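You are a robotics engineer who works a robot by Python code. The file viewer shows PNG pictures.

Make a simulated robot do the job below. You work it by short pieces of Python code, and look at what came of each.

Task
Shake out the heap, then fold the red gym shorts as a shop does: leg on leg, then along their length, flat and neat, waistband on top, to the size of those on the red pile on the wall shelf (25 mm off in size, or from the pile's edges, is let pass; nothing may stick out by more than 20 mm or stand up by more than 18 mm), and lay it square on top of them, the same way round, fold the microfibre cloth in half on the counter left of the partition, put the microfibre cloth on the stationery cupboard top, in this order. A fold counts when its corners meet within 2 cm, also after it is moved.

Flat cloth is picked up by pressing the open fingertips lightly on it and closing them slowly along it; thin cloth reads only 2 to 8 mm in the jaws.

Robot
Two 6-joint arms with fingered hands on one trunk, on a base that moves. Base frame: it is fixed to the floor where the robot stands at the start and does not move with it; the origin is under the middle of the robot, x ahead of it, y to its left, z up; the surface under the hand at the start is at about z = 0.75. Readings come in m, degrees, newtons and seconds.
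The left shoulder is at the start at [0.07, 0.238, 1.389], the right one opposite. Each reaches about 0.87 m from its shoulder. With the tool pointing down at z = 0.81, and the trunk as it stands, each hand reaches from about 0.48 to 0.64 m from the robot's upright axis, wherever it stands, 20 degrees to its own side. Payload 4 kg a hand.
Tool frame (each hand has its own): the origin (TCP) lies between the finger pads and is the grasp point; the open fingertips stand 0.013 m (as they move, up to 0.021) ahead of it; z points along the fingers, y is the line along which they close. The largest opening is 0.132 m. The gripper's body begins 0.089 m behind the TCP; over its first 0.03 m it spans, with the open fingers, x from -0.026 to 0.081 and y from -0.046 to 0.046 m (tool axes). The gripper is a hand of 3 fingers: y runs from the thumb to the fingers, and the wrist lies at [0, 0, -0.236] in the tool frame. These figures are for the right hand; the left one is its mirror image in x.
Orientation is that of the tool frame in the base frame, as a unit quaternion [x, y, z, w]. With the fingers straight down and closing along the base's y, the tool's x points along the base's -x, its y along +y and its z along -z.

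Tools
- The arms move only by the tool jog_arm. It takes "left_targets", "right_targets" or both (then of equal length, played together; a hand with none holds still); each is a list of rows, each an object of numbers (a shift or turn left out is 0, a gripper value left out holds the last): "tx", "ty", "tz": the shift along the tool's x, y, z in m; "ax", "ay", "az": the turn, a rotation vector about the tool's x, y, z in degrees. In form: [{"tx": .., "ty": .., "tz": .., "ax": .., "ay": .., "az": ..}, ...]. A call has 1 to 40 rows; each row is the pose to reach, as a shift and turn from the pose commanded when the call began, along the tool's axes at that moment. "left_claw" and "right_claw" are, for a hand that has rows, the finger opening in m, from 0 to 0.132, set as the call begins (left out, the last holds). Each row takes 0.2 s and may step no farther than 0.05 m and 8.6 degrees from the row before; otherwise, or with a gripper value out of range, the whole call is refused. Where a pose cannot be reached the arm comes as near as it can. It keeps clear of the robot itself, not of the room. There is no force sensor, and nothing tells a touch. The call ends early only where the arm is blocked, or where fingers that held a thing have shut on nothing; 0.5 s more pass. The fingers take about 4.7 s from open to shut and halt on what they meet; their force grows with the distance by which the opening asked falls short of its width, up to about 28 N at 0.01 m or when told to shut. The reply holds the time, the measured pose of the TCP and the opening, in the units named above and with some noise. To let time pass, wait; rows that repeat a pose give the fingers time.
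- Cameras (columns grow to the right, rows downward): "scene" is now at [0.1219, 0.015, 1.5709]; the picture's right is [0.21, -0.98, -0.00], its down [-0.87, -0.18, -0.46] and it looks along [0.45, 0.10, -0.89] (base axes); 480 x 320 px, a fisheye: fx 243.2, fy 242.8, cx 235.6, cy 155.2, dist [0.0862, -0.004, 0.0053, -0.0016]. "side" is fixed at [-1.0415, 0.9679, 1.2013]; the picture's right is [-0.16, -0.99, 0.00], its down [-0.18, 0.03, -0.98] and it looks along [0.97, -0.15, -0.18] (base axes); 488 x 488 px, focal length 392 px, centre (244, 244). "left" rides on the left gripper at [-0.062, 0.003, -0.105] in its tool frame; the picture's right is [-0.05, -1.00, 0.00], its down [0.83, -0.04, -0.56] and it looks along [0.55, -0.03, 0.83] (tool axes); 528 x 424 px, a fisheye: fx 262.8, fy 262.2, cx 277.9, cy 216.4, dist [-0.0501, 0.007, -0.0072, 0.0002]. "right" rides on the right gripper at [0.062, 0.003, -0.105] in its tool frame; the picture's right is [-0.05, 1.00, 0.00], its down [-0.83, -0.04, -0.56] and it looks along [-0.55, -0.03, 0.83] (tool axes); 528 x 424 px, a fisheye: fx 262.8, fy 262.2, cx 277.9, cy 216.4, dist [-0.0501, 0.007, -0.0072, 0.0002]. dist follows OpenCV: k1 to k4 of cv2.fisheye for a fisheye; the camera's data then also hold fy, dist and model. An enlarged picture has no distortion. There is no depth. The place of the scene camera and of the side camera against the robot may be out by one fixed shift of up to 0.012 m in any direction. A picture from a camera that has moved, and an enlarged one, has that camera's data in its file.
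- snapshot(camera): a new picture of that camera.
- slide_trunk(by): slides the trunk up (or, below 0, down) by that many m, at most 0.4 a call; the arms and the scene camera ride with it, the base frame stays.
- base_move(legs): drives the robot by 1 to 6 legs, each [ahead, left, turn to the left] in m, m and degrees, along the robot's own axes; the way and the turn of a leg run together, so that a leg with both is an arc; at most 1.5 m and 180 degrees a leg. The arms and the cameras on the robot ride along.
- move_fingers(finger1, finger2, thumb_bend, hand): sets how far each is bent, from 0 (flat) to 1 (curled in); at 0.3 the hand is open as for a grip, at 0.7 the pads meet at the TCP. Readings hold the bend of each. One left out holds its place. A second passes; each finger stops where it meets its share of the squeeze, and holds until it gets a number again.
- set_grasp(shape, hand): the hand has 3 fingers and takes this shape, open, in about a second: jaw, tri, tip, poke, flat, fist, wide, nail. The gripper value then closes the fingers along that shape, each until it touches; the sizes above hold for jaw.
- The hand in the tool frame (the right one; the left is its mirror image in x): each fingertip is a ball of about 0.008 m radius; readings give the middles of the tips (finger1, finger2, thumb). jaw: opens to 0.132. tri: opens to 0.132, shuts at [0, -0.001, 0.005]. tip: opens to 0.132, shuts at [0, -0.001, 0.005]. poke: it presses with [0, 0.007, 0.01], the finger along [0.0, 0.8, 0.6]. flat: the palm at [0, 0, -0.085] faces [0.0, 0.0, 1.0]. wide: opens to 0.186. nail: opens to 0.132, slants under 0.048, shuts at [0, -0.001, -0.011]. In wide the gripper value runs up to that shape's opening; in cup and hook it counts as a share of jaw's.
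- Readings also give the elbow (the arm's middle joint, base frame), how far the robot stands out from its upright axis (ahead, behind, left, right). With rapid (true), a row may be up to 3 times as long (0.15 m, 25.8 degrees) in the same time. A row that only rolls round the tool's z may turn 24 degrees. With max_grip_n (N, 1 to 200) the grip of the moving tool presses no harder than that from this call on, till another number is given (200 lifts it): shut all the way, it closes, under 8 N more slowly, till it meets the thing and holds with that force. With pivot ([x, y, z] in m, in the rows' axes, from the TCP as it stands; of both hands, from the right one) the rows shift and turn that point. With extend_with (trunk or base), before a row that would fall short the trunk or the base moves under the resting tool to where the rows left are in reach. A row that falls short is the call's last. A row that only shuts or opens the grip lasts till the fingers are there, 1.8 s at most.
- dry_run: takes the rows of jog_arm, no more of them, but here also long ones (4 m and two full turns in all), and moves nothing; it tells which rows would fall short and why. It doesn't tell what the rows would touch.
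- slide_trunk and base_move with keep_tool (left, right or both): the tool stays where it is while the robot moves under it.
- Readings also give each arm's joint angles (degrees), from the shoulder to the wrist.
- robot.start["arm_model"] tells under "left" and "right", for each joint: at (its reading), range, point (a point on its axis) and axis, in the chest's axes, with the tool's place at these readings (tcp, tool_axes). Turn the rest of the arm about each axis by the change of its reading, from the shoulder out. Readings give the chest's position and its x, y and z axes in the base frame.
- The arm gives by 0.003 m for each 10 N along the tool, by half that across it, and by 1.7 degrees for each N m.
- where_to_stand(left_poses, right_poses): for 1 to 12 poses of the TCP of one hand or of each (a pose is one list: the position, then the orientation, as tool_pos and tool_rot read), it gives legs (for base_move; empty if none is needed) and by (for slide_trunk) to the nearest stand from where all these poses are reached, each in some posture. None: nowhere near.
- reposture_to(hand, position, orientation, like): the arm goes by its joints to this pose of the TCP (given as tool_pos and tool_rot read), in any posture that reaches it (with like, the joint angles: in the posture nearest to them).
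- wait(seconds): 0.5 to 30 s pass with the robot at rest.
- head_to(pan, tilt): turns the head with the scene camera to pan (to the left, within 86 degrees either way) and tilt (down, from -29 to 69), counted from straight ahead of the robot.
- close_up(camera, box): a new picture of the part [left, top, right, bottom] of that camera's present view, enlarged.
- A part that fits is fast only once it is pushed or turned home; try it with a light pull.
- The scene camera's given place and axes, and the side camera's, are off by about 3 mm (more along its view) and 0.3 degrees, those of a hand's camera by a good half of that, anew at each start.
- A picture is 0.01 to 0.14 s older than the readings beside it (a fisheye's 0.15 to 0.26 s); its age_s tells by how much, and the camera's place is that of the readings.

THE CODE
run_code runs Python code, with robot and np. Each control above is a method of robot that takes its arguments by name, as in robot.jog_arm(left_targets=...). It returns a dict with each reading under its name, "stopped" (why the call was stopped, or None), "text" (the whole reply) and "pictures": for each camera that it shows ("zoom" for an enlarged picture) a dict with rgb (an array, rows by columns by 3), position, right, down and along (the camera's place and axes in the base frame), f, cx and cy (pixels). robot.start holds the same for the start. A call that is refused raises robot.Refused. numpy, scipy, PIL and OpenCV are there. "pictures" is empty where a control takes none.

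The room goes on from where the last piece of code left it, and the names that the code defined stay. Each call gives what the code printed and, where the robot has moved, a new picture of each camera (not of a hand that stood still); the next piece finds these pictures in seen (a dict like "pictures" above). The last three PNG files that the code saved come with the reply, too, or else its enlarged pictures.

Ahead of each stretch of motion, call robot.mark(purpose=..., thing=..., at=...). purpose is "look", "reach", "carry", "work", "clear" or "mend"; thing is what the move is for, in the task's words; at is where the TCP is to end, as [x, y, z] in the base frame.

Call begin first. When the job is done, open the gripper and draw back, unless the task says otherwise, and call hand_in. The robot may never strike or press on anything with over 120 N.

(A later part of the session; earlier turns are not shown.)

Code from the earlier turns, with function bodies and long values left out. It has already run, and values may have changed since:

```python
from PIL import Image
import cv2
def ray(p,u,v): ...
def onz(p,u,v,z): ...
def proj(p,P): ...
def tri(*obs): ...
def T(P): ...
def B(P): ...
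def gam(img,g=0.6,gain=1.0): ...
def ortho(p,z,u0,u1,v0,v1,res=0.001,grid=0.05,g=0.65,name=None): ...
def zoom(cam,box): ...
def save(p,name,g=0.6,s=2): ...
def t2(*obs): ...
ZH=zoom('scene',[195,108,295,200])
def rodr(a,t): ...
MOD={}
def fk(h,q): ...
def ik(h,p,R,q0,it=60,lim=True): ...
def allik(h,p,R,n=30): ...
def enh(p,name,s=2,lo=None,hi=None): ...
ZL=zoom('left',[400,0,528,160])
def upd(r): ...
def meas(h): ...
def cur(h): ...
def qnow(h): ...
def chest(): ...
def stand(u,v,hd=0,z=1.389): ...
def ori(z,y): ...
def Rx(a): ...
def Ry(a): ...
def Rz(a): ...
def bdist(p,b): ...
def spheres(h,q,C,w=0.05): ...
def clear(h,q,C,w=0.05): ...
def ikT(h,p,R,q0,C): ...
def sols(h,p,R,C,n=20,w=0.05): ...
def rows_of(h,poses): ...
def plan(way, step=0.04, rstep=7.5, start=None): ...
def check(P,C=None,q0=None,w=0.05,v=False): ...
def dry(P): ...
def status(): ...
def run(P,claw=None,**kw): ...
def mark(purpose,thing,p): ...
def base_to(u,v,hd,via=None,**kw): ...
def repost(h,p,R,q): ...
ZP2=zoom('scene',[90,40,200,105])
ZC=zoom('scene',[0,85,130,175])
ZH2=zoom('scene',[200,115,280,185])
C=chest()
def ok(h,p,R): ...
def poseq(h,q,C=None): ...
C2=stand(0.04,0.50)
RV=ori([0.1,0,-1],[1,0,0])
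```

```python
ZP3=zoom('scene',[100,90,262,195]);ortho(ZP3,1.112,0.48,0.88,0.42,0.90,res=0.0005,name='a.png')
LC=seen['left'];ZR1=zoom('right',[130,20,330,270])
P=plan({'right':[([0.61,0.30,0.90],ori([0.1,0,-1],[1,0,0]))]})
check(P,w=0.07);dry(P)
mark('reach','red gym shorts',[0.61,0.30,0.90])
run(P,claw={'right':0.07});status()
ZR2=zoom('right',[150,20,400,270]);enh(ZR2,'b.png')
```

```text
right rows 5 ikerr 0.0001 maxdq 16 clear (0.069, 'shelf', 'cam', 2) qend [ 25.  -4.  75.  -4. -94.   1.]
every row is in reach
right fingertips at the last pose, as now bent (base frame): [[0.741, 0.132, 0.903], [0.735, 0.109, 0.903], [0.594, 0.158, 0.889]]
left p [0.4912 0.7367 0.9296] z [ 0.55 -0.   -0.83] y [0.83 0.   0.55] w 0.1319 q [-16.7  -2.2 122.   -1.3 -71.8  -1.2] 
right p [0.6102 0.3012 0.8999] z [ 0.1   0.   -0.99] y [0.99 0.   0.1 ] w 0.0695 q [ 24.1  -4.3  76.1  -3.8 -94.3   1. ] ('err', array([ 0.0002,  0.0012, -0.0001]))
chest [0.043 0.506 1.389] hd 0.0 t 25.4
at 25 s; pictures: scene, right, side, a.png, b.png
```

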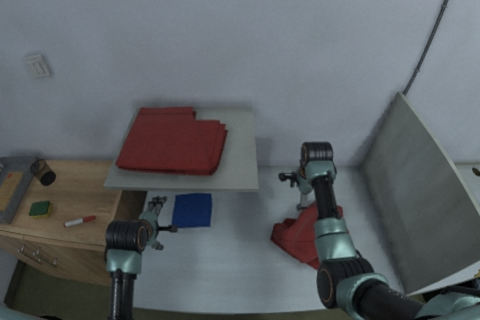

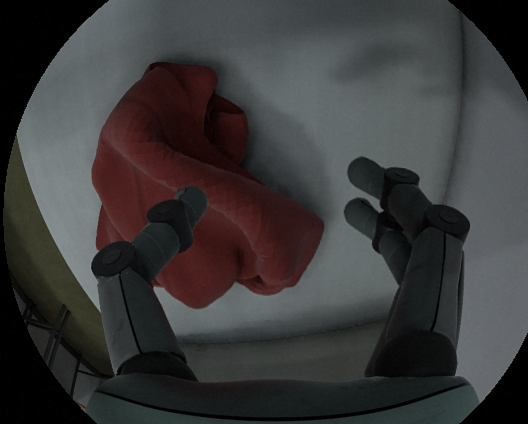

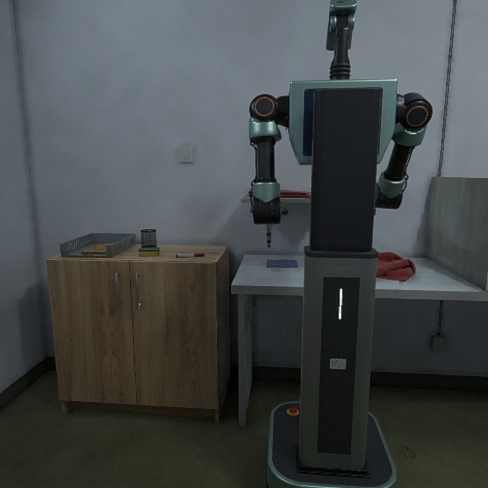

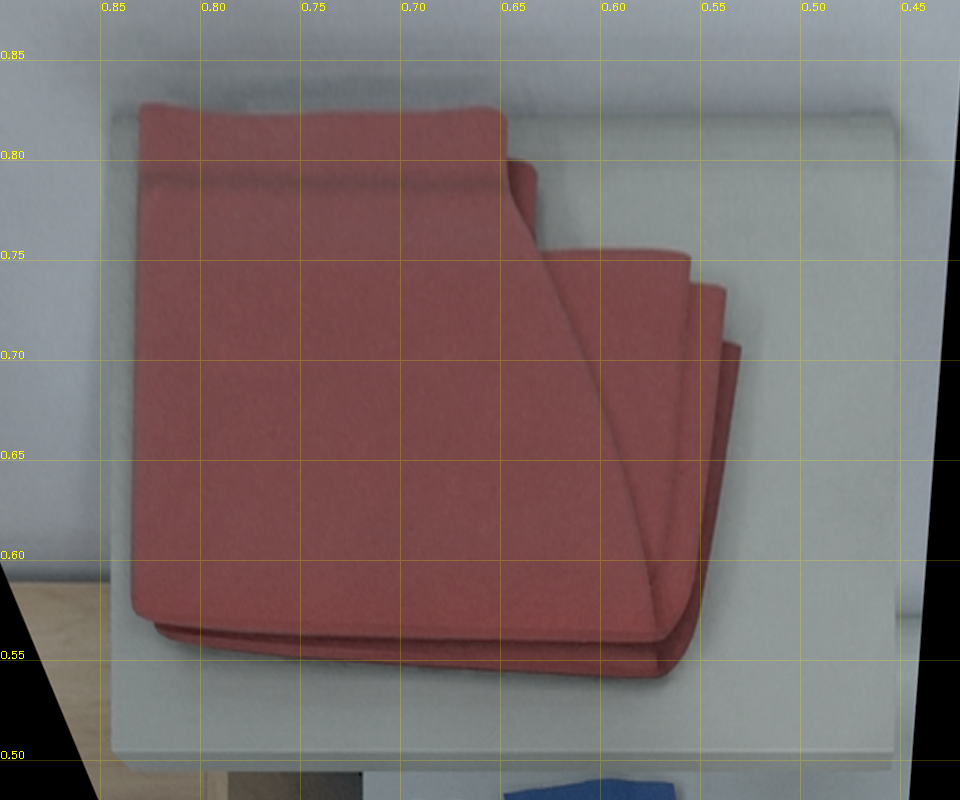

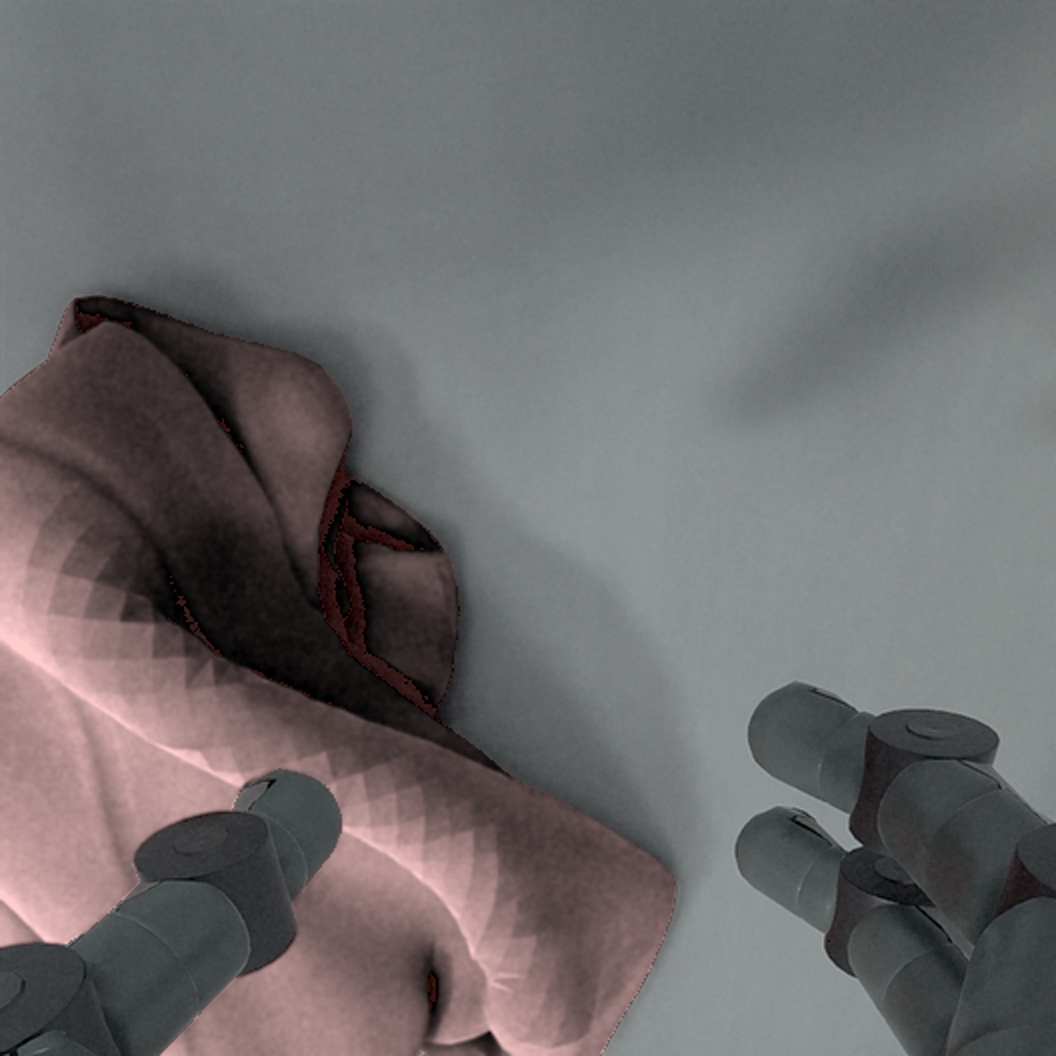

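```python
ZR3=zoom('right',[160,50,280,180]);save(ZR3,'a.png',g=0.42)
save(ZR1,'b.png',g=0.45)
print(t2((ZR2,440/2,550/2),(ZL,550/2,425/2),(ZH,322/2,219/2)))
print(t2((ZR2,75/2,300/2),(ZL,293/2,610/2),(ZH,90/2,318/2)))
print(t2((ZR2,325/2,368/2),(ZL,460/2,450/2)))
for n,(u,v) in dict(a=(352,480),b=(440,550),c=(440,715),d=(355,545),e=(365,650)).items():
    print(n,T(onz(ZR2,u/2,v/2,0.755)),T(onz(ZR2,u/2,v/2,0.775)))
```

```text
(array([0.5938, 0.3166, 0.7695]), [0.0034, 0.0018, 0.0021])
(array([0.5109, 0.382 , 0.7633]), [0.0014, 0.0005, 0.0015])
(array([0.5686, 0.3619, 0.7874]), [0.0052, 0.0052])
a [0.5696 0.3386 0.755 ] [0.5722 0.3405 0.775 ]
b [0.593  0.3175 0.755 ] [0.5937 0.3211 0.775 ]
c [0.586 0.263 0.755] [0.5873 0.2709 0.775 ]
d [0.567  0.3207 0.755 ] [0.5698 0.3241 0.775 ]
e [0.5642 0.2881 0.755 ] [0.5672 0.294  0.775 ]
at 25 s; pictures: a.png, b.png
```

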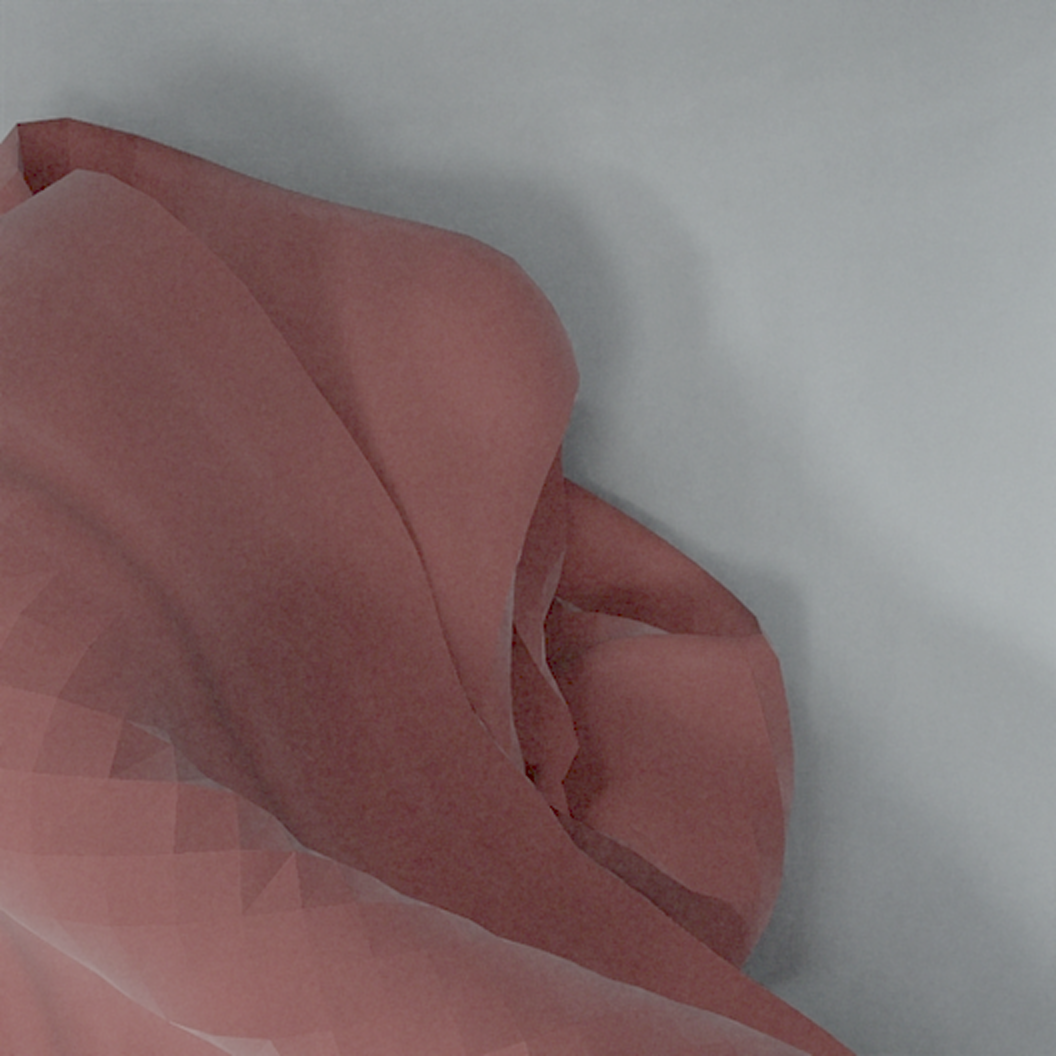

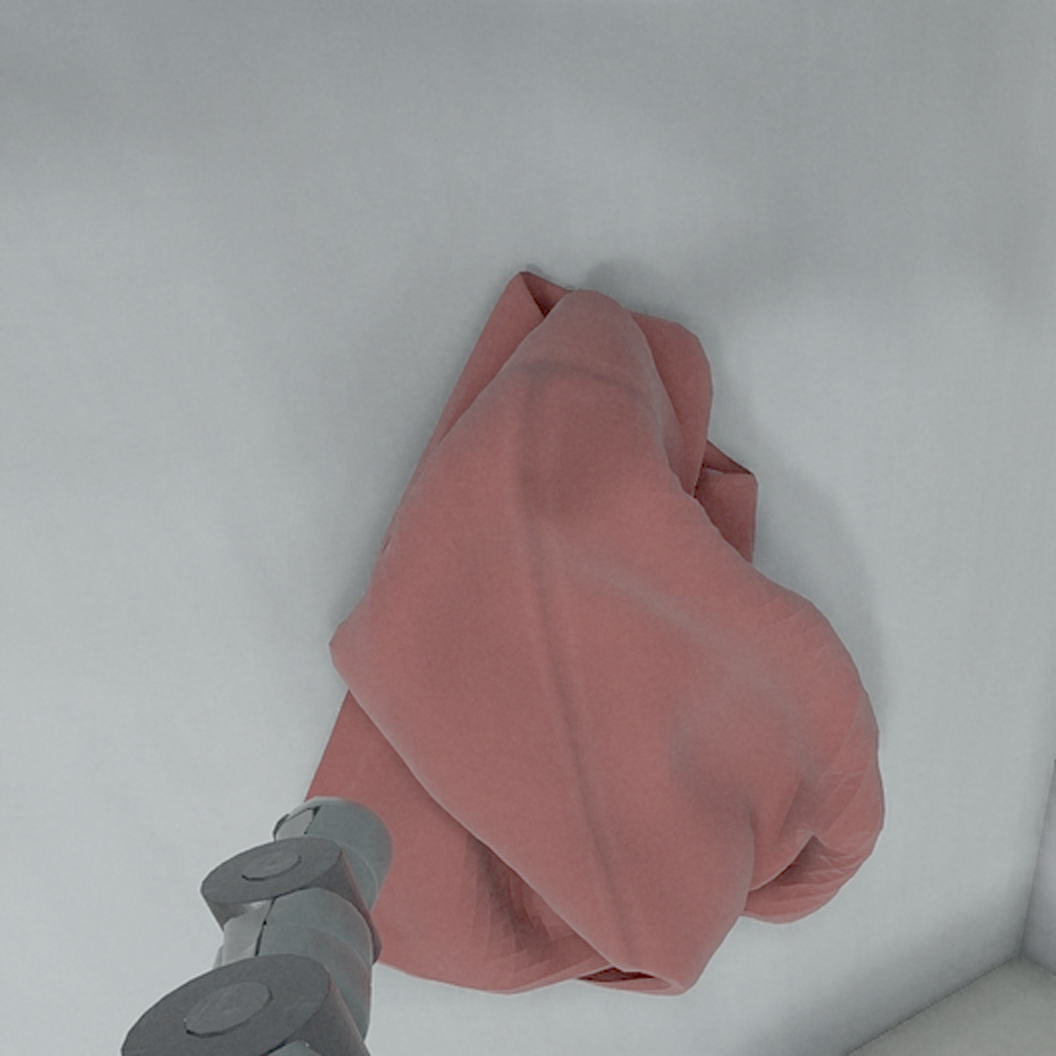

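```python
print('apex',t2((ZR2,108/2,322/2),(ZR1,595/2,292/2)),t2((ZR2,108/2,322/2),(ZL,340/2,575/2)))
print('T',t2((ZR1,530/2,370/2),(ZL,378/2,655/2),(ZH,122/2,320/2)))
print('band line',t2((ZR2,120/2,505/2),(ZR1,640/2,392/2)))
RG=ori([0.05,0.12,-1],[1,0.1,0])
g=np.array([0.508,0.352,0.792])
P=plan({'right':[([0.52,0.345,0.875],RG),(g,RG)]},step=[0.04,0.025])
check(P,w=0.065);dry(P)
for p,nm in((ZR1,'a.png'),(ZL,'b.png')):
    im=cv2.resize(gam(p['rgb'],0.5),None,fx=2,fy=2)
    for l in([0.012,0.04,0.005],[-0.012,0.04,0.005],[0,-0.041,0.004],[0,0,0]):
        x=proj(p,B(g+RG@np.array(l)))*2;cv2.circle(im,(int(x[0]),int(x[1])),8,(0,255,0),2)
    Image.fromarray(im).save(nm)
```

```text
apex (array([0.5252, 0.3765, 0.787 ]), [0.0005, 0.0005]) (array([0.5219, 0.3768, 0.7796]), [0.001, 0.001])
T (array([0.4937, 0.3529, 0.8074]), [0.0032, 0.0011, 0.0025])
band line (array([0.5246, 0.3458, 0.8132]), [0.0035, 0.0035])
right rows 7 ikerr 0.0000 maxdq 5 clear (0.065, 'shelf', 'cam', 2) qend [  8.  -8.  78.  -1. -83.  -5.]
every row is in reach
right fingertips at the last pose, as now bent (base frame): [[0.624, 0.221, 0.791], [0.62, 0.197, 0.789], [0.537, 0.222, 0.786]]
at 25 s; pictures: scene, side, a.png, b.png
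```

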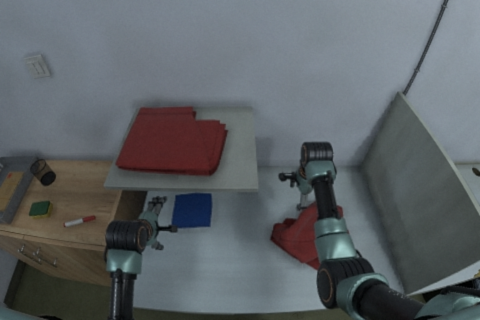

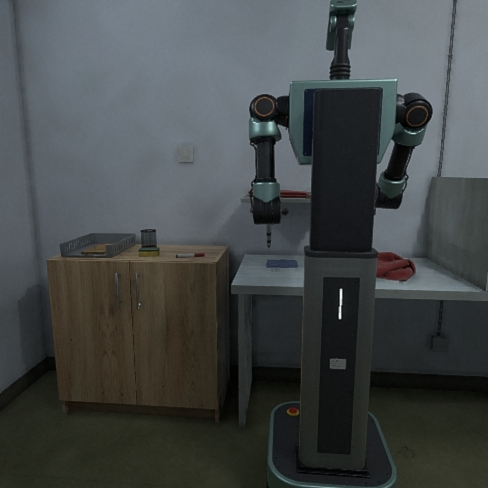

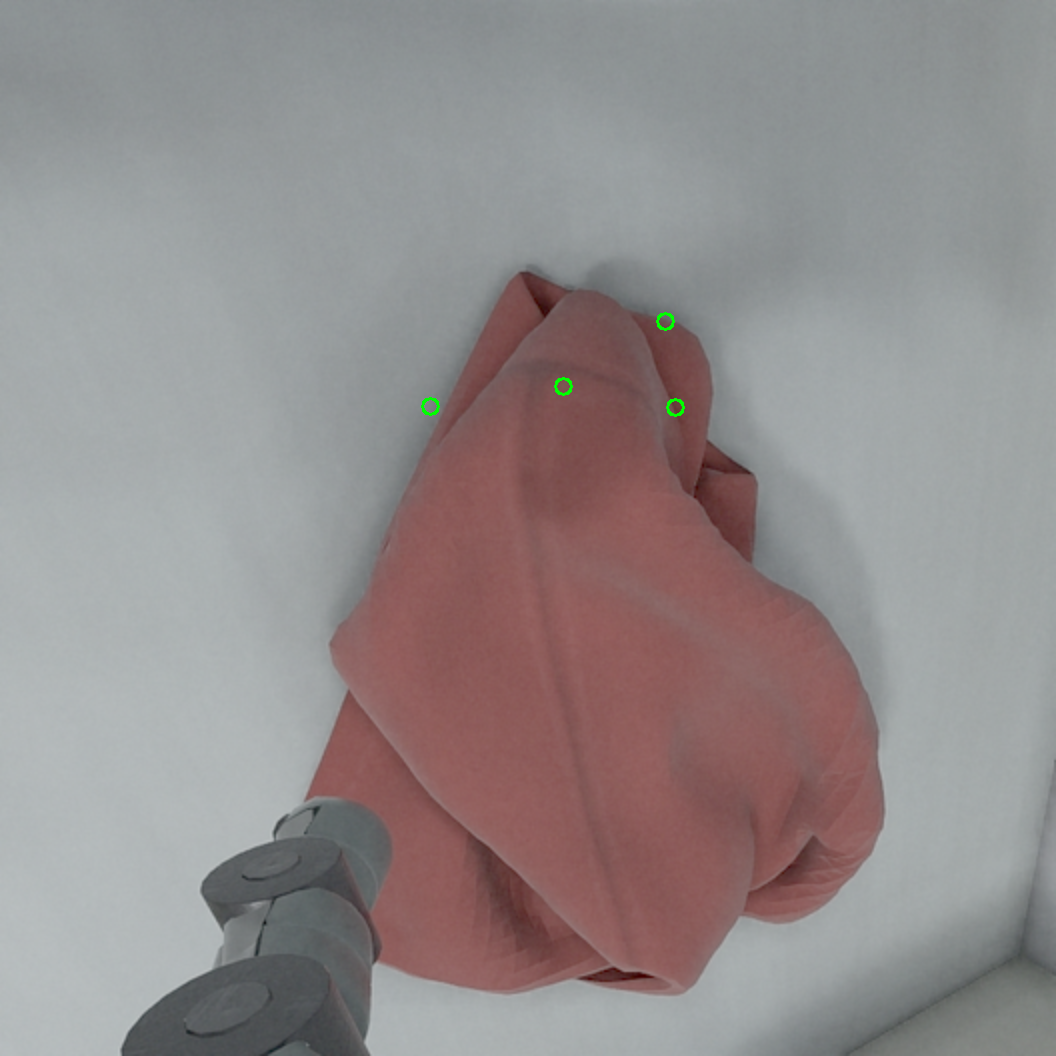

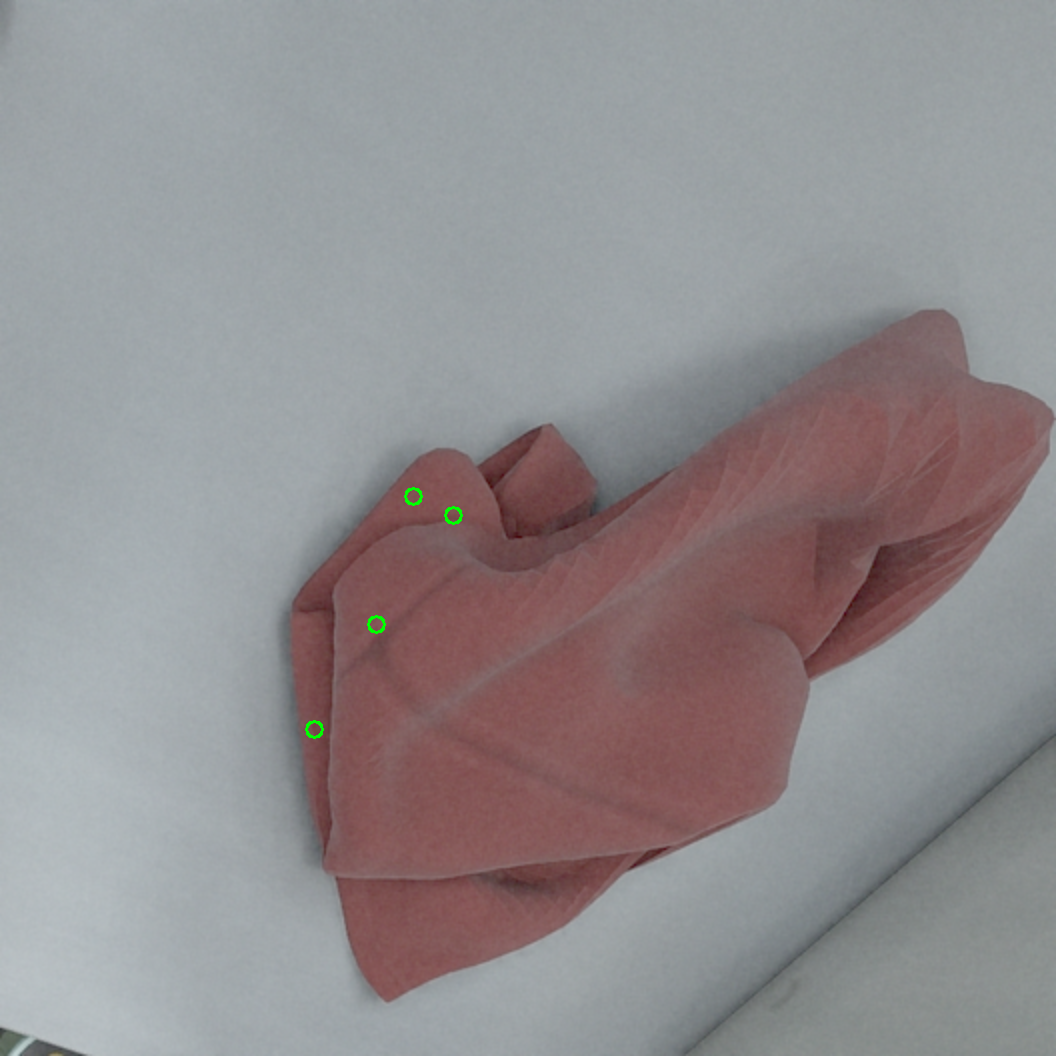

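```python
g=np.array([0.510,0.350,0.794])
P=plan({'right':[([0.52,0.345,0.875],RG),(g,RG)]},step=[0.04,0.025])
mark('reach','red gym shorts',g)
run(P,claw={'right':0.07})
def grip(claw,n=1,**kw):
    r=run({h:[cur(h)]*n for h in claw},claw=claw,**kw);return r
r=grip({'right':0.0});print(r['right_width'],r['time'])
if r['right_width']>0.02: r=grip({'right':0.0});print(r['right_width'],r['time'])
status()
save(robot.snapshot(camera='right')['pictures']['right'],'a.png',g=0.5)
```

```text
0.0 31.3
left p [0.4913 0.7367 0.9295] z [ 0.55 -0.   -0.83] y [0.83 0.   0.55] w 0.1319 q [-16.6  -2.2 121.9  -1.3 -71.8  -1.2] 
right p [0.5106 0.351  0.7944] z [ 0.05  0.12 -0.99] y [0.99 0.09 0.06] w 0.0 q [  7.9  -7.5  78.5  -0.7 -83.4  -4.6] ('err', array([0.0006, 0.001 , 0.0004]))
chest [0.043 0.506 1.389] hd 0.0 t 31.3
at 31 s; pictures: scene, right, side, a.png
```

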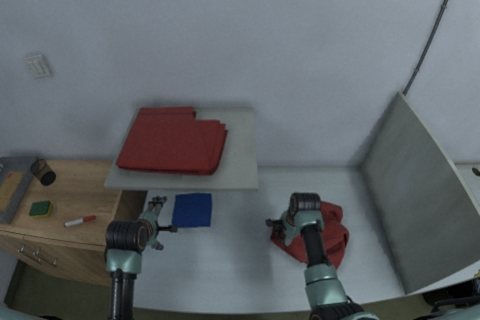

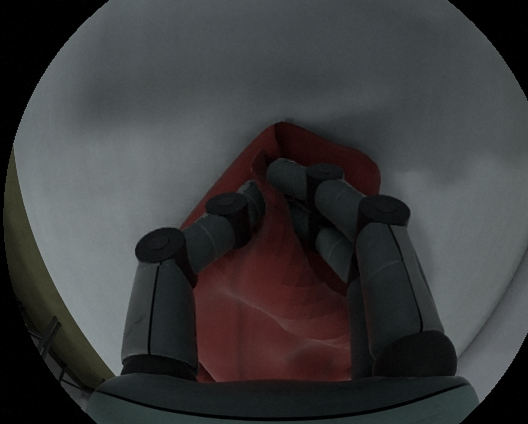

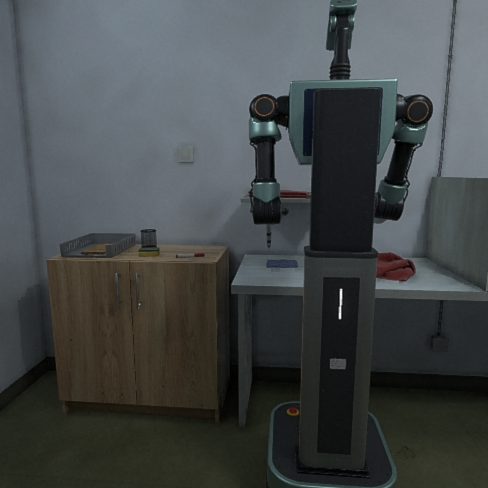

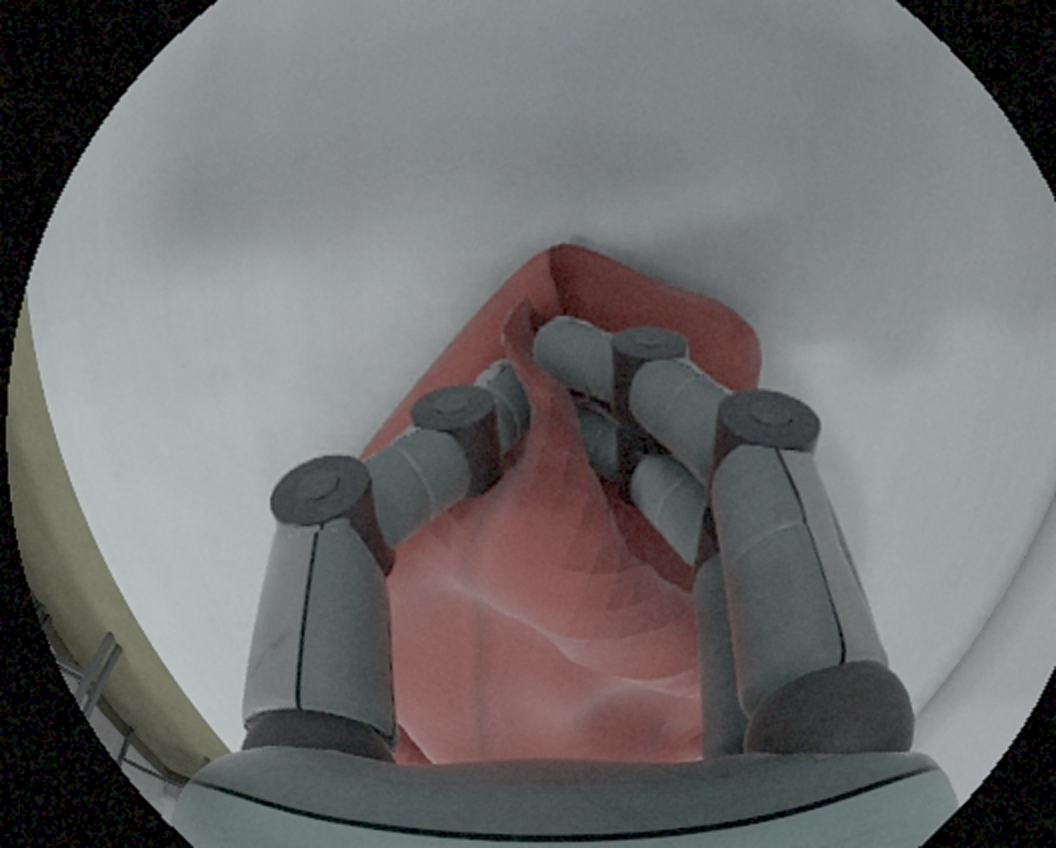

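```python
def orix(z,x):
    z=np.array(z,float);z/=np.linalg.norm(z);x=np.array(x,float);x-=z*(x@z);x/=np.linalg.norm(x)
    return np.stack([x,np.cross(z,x),z],1)
R1=orix([0.3,0.4,-0.85],[0.2,1,0.3]);R2=orix([0.65,0.6,-0.4],[0,0,1])
P=plan({'right':[([0.51,0.33,0.87],RG),([0.51,0.28,1.05],R1),([0.50,0.27,1.29],R2)]},step=[0.02,0.035,0.035])
check(P,w=0.0);dry(P)
```

```text
right rows 17 ikerr 0.0583 maxdq 30 clear (0.071, 'shelf', 'cam', 4) qend [  1.  93. 139.  88. -25.  97.]
right hand would fall short: row 14, 15, 16, 17 (row 14: the arm can't take that pose from this posture; short by 0.012 m and 2.0 degrees; the last pose is in reach with the trunk moved by -0.2 m; with extend_with the robot looks for a place from which the rows are in reach)
right fingertips at the last pose, as now bent (base frame): [[0.561, 0.139, 1.299], [0.554, 0.132, 1.277], [0.55, 0.148, 1.288]]
at 34 s; pictures: scene, side
```

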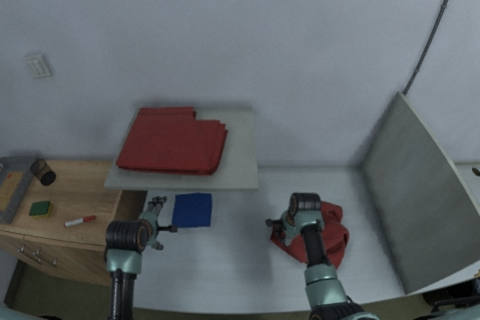

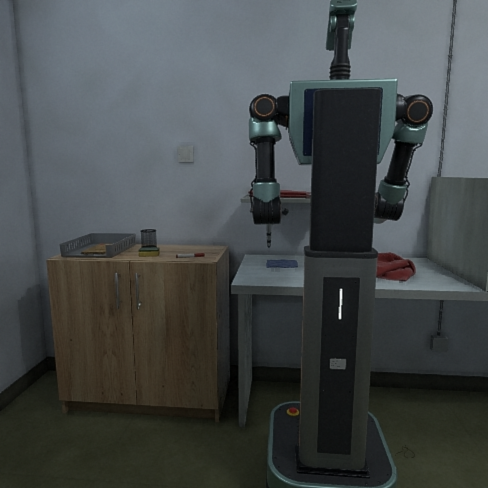

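```python
P=plan({'right':[([0.51,0.33,0.87],RG),([0.50,0.29,1.03],R1)]},step=[0.02,0.035])
check(P,w=0.0)
mark('work','red gym shorts',[0.50,0.29,1.03])
r=run(P);status()
```

```text
right rows 9 ikerr 0.0001 maxdq 10 clear (0.071, 'shelf', 'cam', 4) qend [  2.  24. 122.  47. -95.  32.]
left p [0.4915 0.7363 0.9295] z [ 0.55 -0.   -0.83] y [0.83 0.   0.55] w 0.1319 q [-16.6  -2.2 121.9  -1.3 -71.8  -1.2] 
right p [0.4998 0.2906 1.0304] z [ 0.3   0.41 -0.86] y [ 0.94 -0.25  0.21] w 0.0 q [  1.1  24.8 122.4  47.5 -94.9  32.7] ('err', array([-0.0002,  0.0006,  0.0004]))
chest [0.043 0.506 1.389] hd 0.0 t 36.5
at 37 s; pictures: scene, right, side
```

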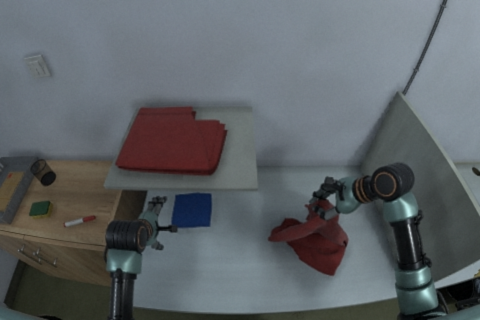

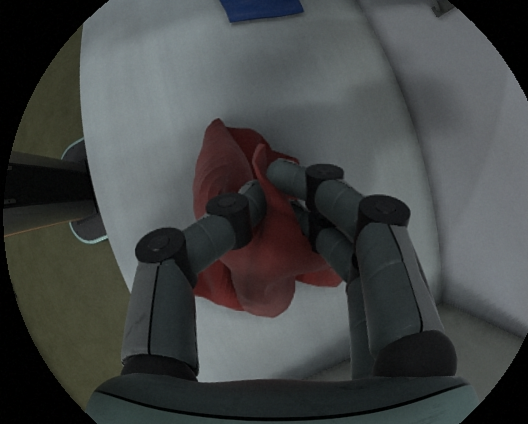

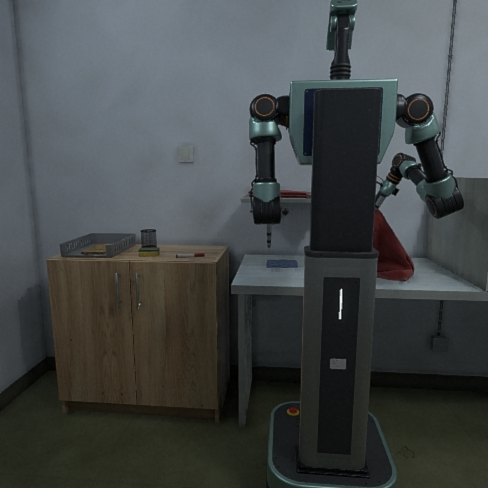

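```python
mark('work','red gym shorts',[0.42,0.27,1.30])
base_to(-0.20,0.36,0,keep_tool='right');status()
P=plan({'right':[([0.42,0.27,1.30],R2)]},step=0.035)
check(P,w=0.0);dry(P)
```

```text
left p [0.2462 0.589  0.9295] z [ 0.55 -0.   -0.83] y [0.83 0.   0.55] w 0.1319 q [-16.8  -2.2 122.1  -1.3 -71.8  -1.2] 
right p [0.4964 0.2895 1.0303] z [ 0.3   0.41 -0.86] y [ 0.94 -0.25  0.21] w 0.0 q [ 44.6  -8.2  59.9  16.7 -83.9  17.7] 
chest [-0.201  0.358  1.389] hd 0.0 t 42.9
right rows 9 ikerr 0.0000 maxdq 8 clear (0.148, 'shelf', 'tip', 0) qend [ 35.  -1. 114.  37. -91.  69.]
every row is in reach
right fingertips at the last pose, as now bent (base frame): [[0.483, 0.159, 1.309], [0.476, 0.152, 1.287], [0.471, 0.167, 1.298]]
at 43 s; pictures: scene, right, left, side
```

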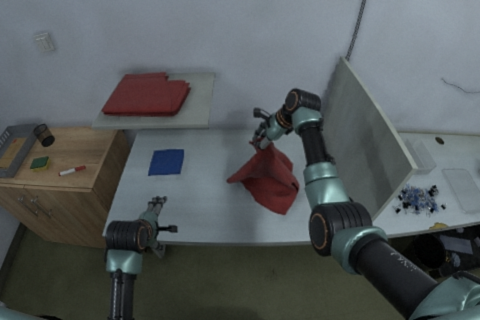

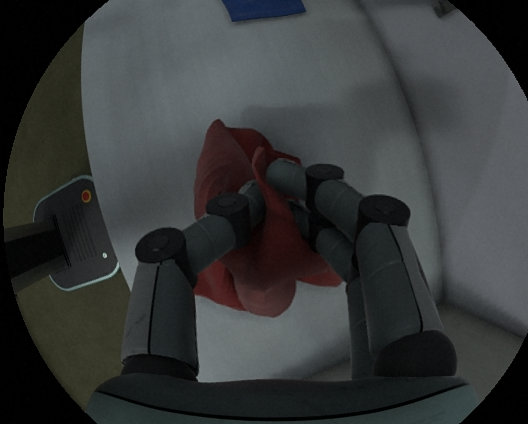

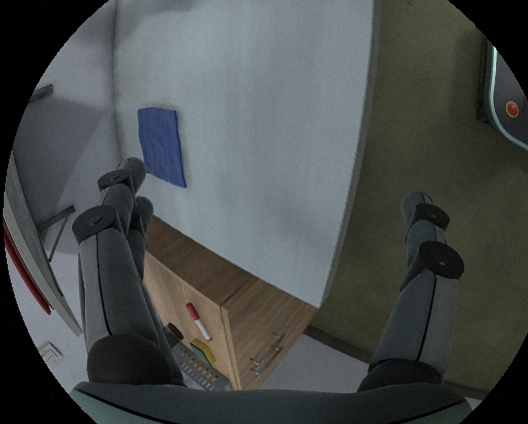

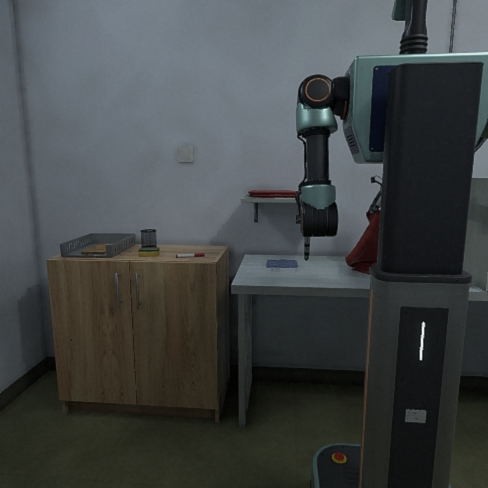

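```python
RL1=orix([0.65,-0.75,0.0],[0,0,-1])
P=plan({'right':[([0.42,0.27,1.30],R2)],'left':[([0.31,0.50,1.10],RL1)]},step=0.035)
check(P,w=0.1);dry(P)
mark('work','red gym shorts',[0.42,0.27,1.30])
run(P);status()
enh(zoom('scene',[200,40,360,230]),'a.png');save(robot.snapshot(camera='left')['pictures']['left'],'b.png',g=0.5)
```

```text
right rows 13 ikerr 0.0000 maxdq 6 clear (0.153, 'shelf', 'tip', 0) qend [ 35.  -1. 114.  37. -91.  69.]
left rows 13 ikerr 0.0000 maxdq 9 clear (0.156, 'shelf', 'tip', 12) qend [-11.  20. 109. 102. -43.  11.]
arm-arm 0.255
every row is in reach
left fingertips at the last pose, as now bent (base frame): [[0.494, 0.435, 1.112], [0.494, 0.435, 1.088], [0.36, 0.37, 1.1]]
right fingertips at the last pose, as now bent (base frame): [[0.483, 0.159, 1.309], [0.476, 0.152, 1.287], [0.471, 0.167, 1.298]]
left p [0.3105 0.5009 1.0996] z [ 0.66 -0.76  0.  ] y [ 0.76  0.66 -0.  ] w 0.1319 q [-11.   19.9 109.6 101.9 -43.   10.9] ('err', array([ 0.0005,  0.0009, -0.0004]))
right p [0.419  0.2703 1.3006] z [ 0.67  0.62 -0.41] y [ 0.68 -0.74  0.  ] w 0.0 q [ 34.5  -0.7 115.1  37.5 -90.9  69.6] ('err', array([-0.001 ,  0.0003,  0.0006]))
chest [-0.201  0.359  1.389] hd 0.0 t 47.1
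at 48 s; pictures: scene, right, left, side, a.png, b.png
```

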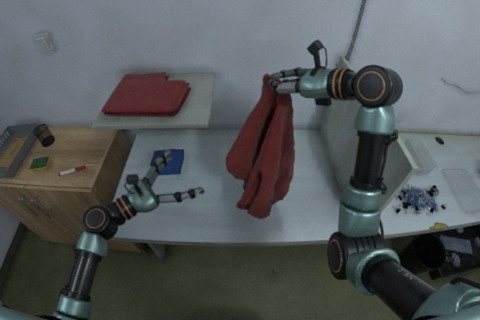

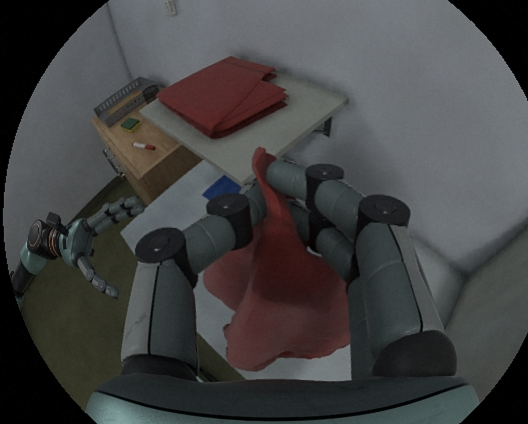

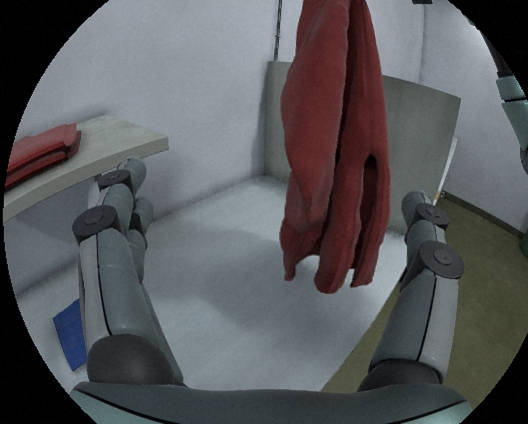

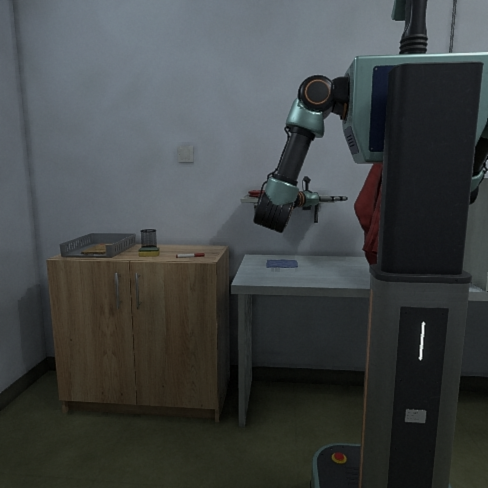

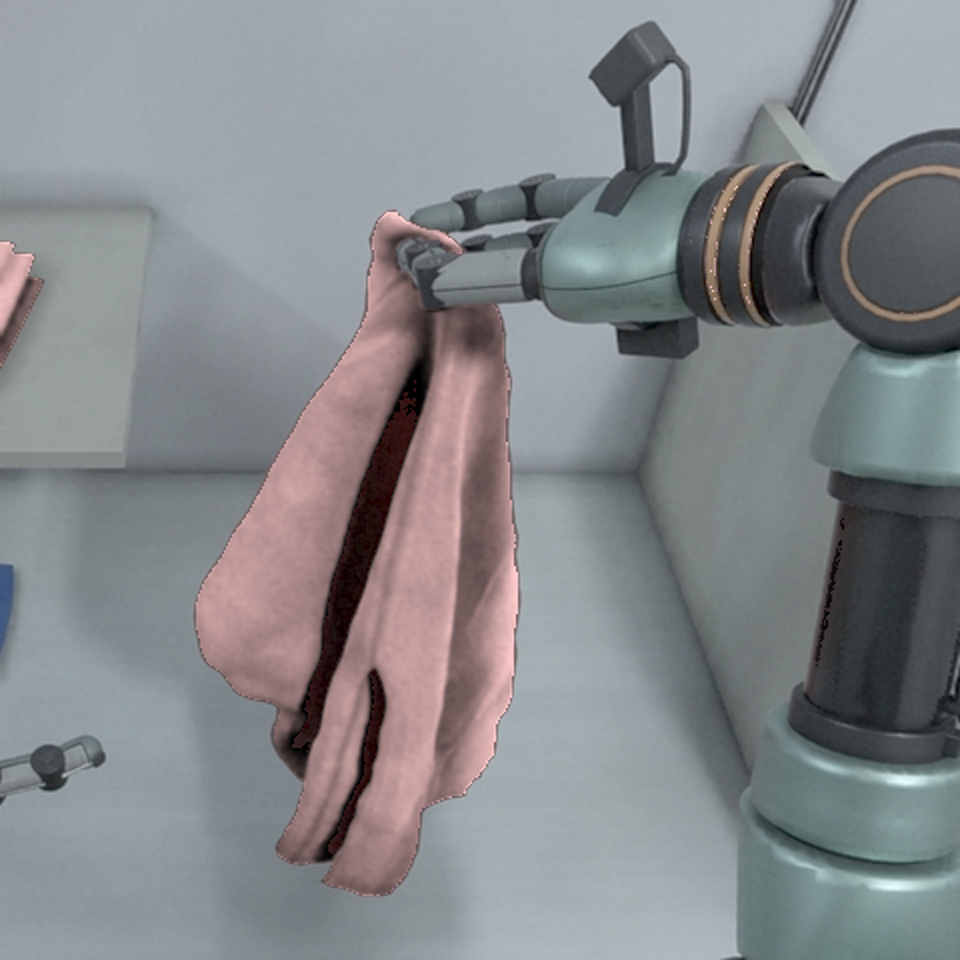

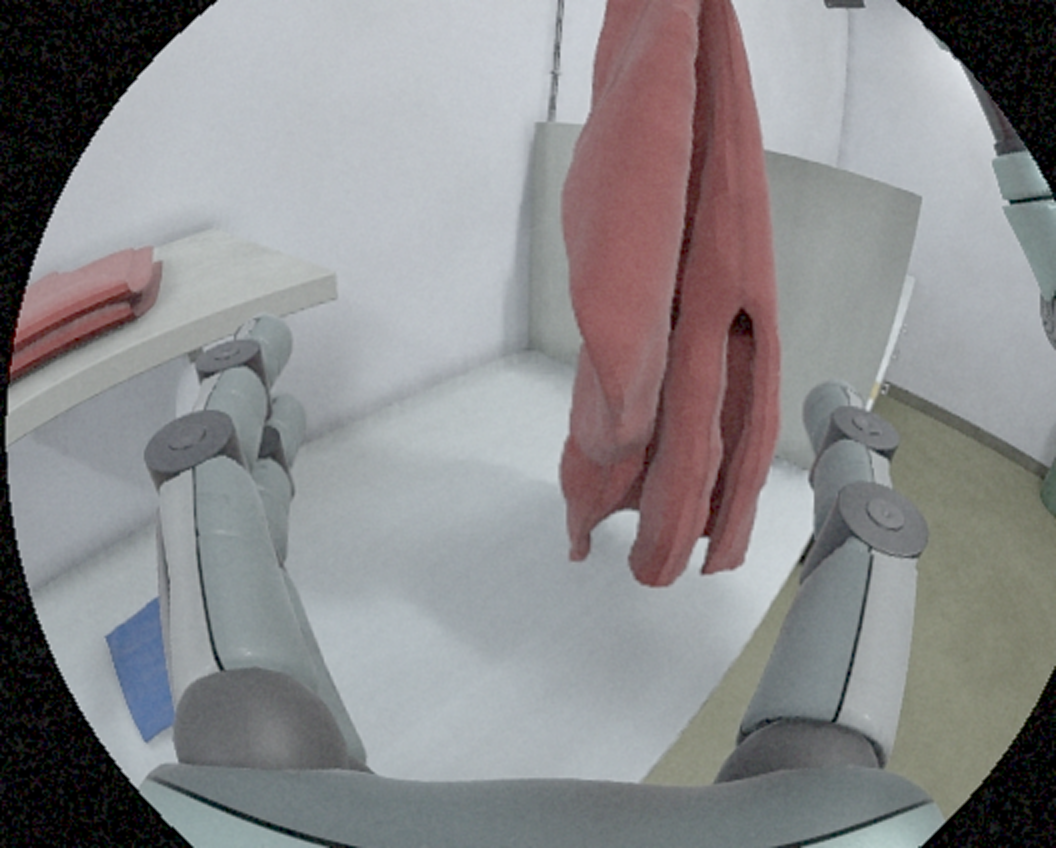

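```python
A1=zoom('left',[230,0,430,200]);enh(A1,'a.png')
A2=zoom('side',[320,140,440,280]);enh(A2,'b.png')
A3=zoom('left',[250,130,420,300]);enh(A3,'c.png')
```

```text
at 51 s; pictures: a.png, b.png, c.png
```

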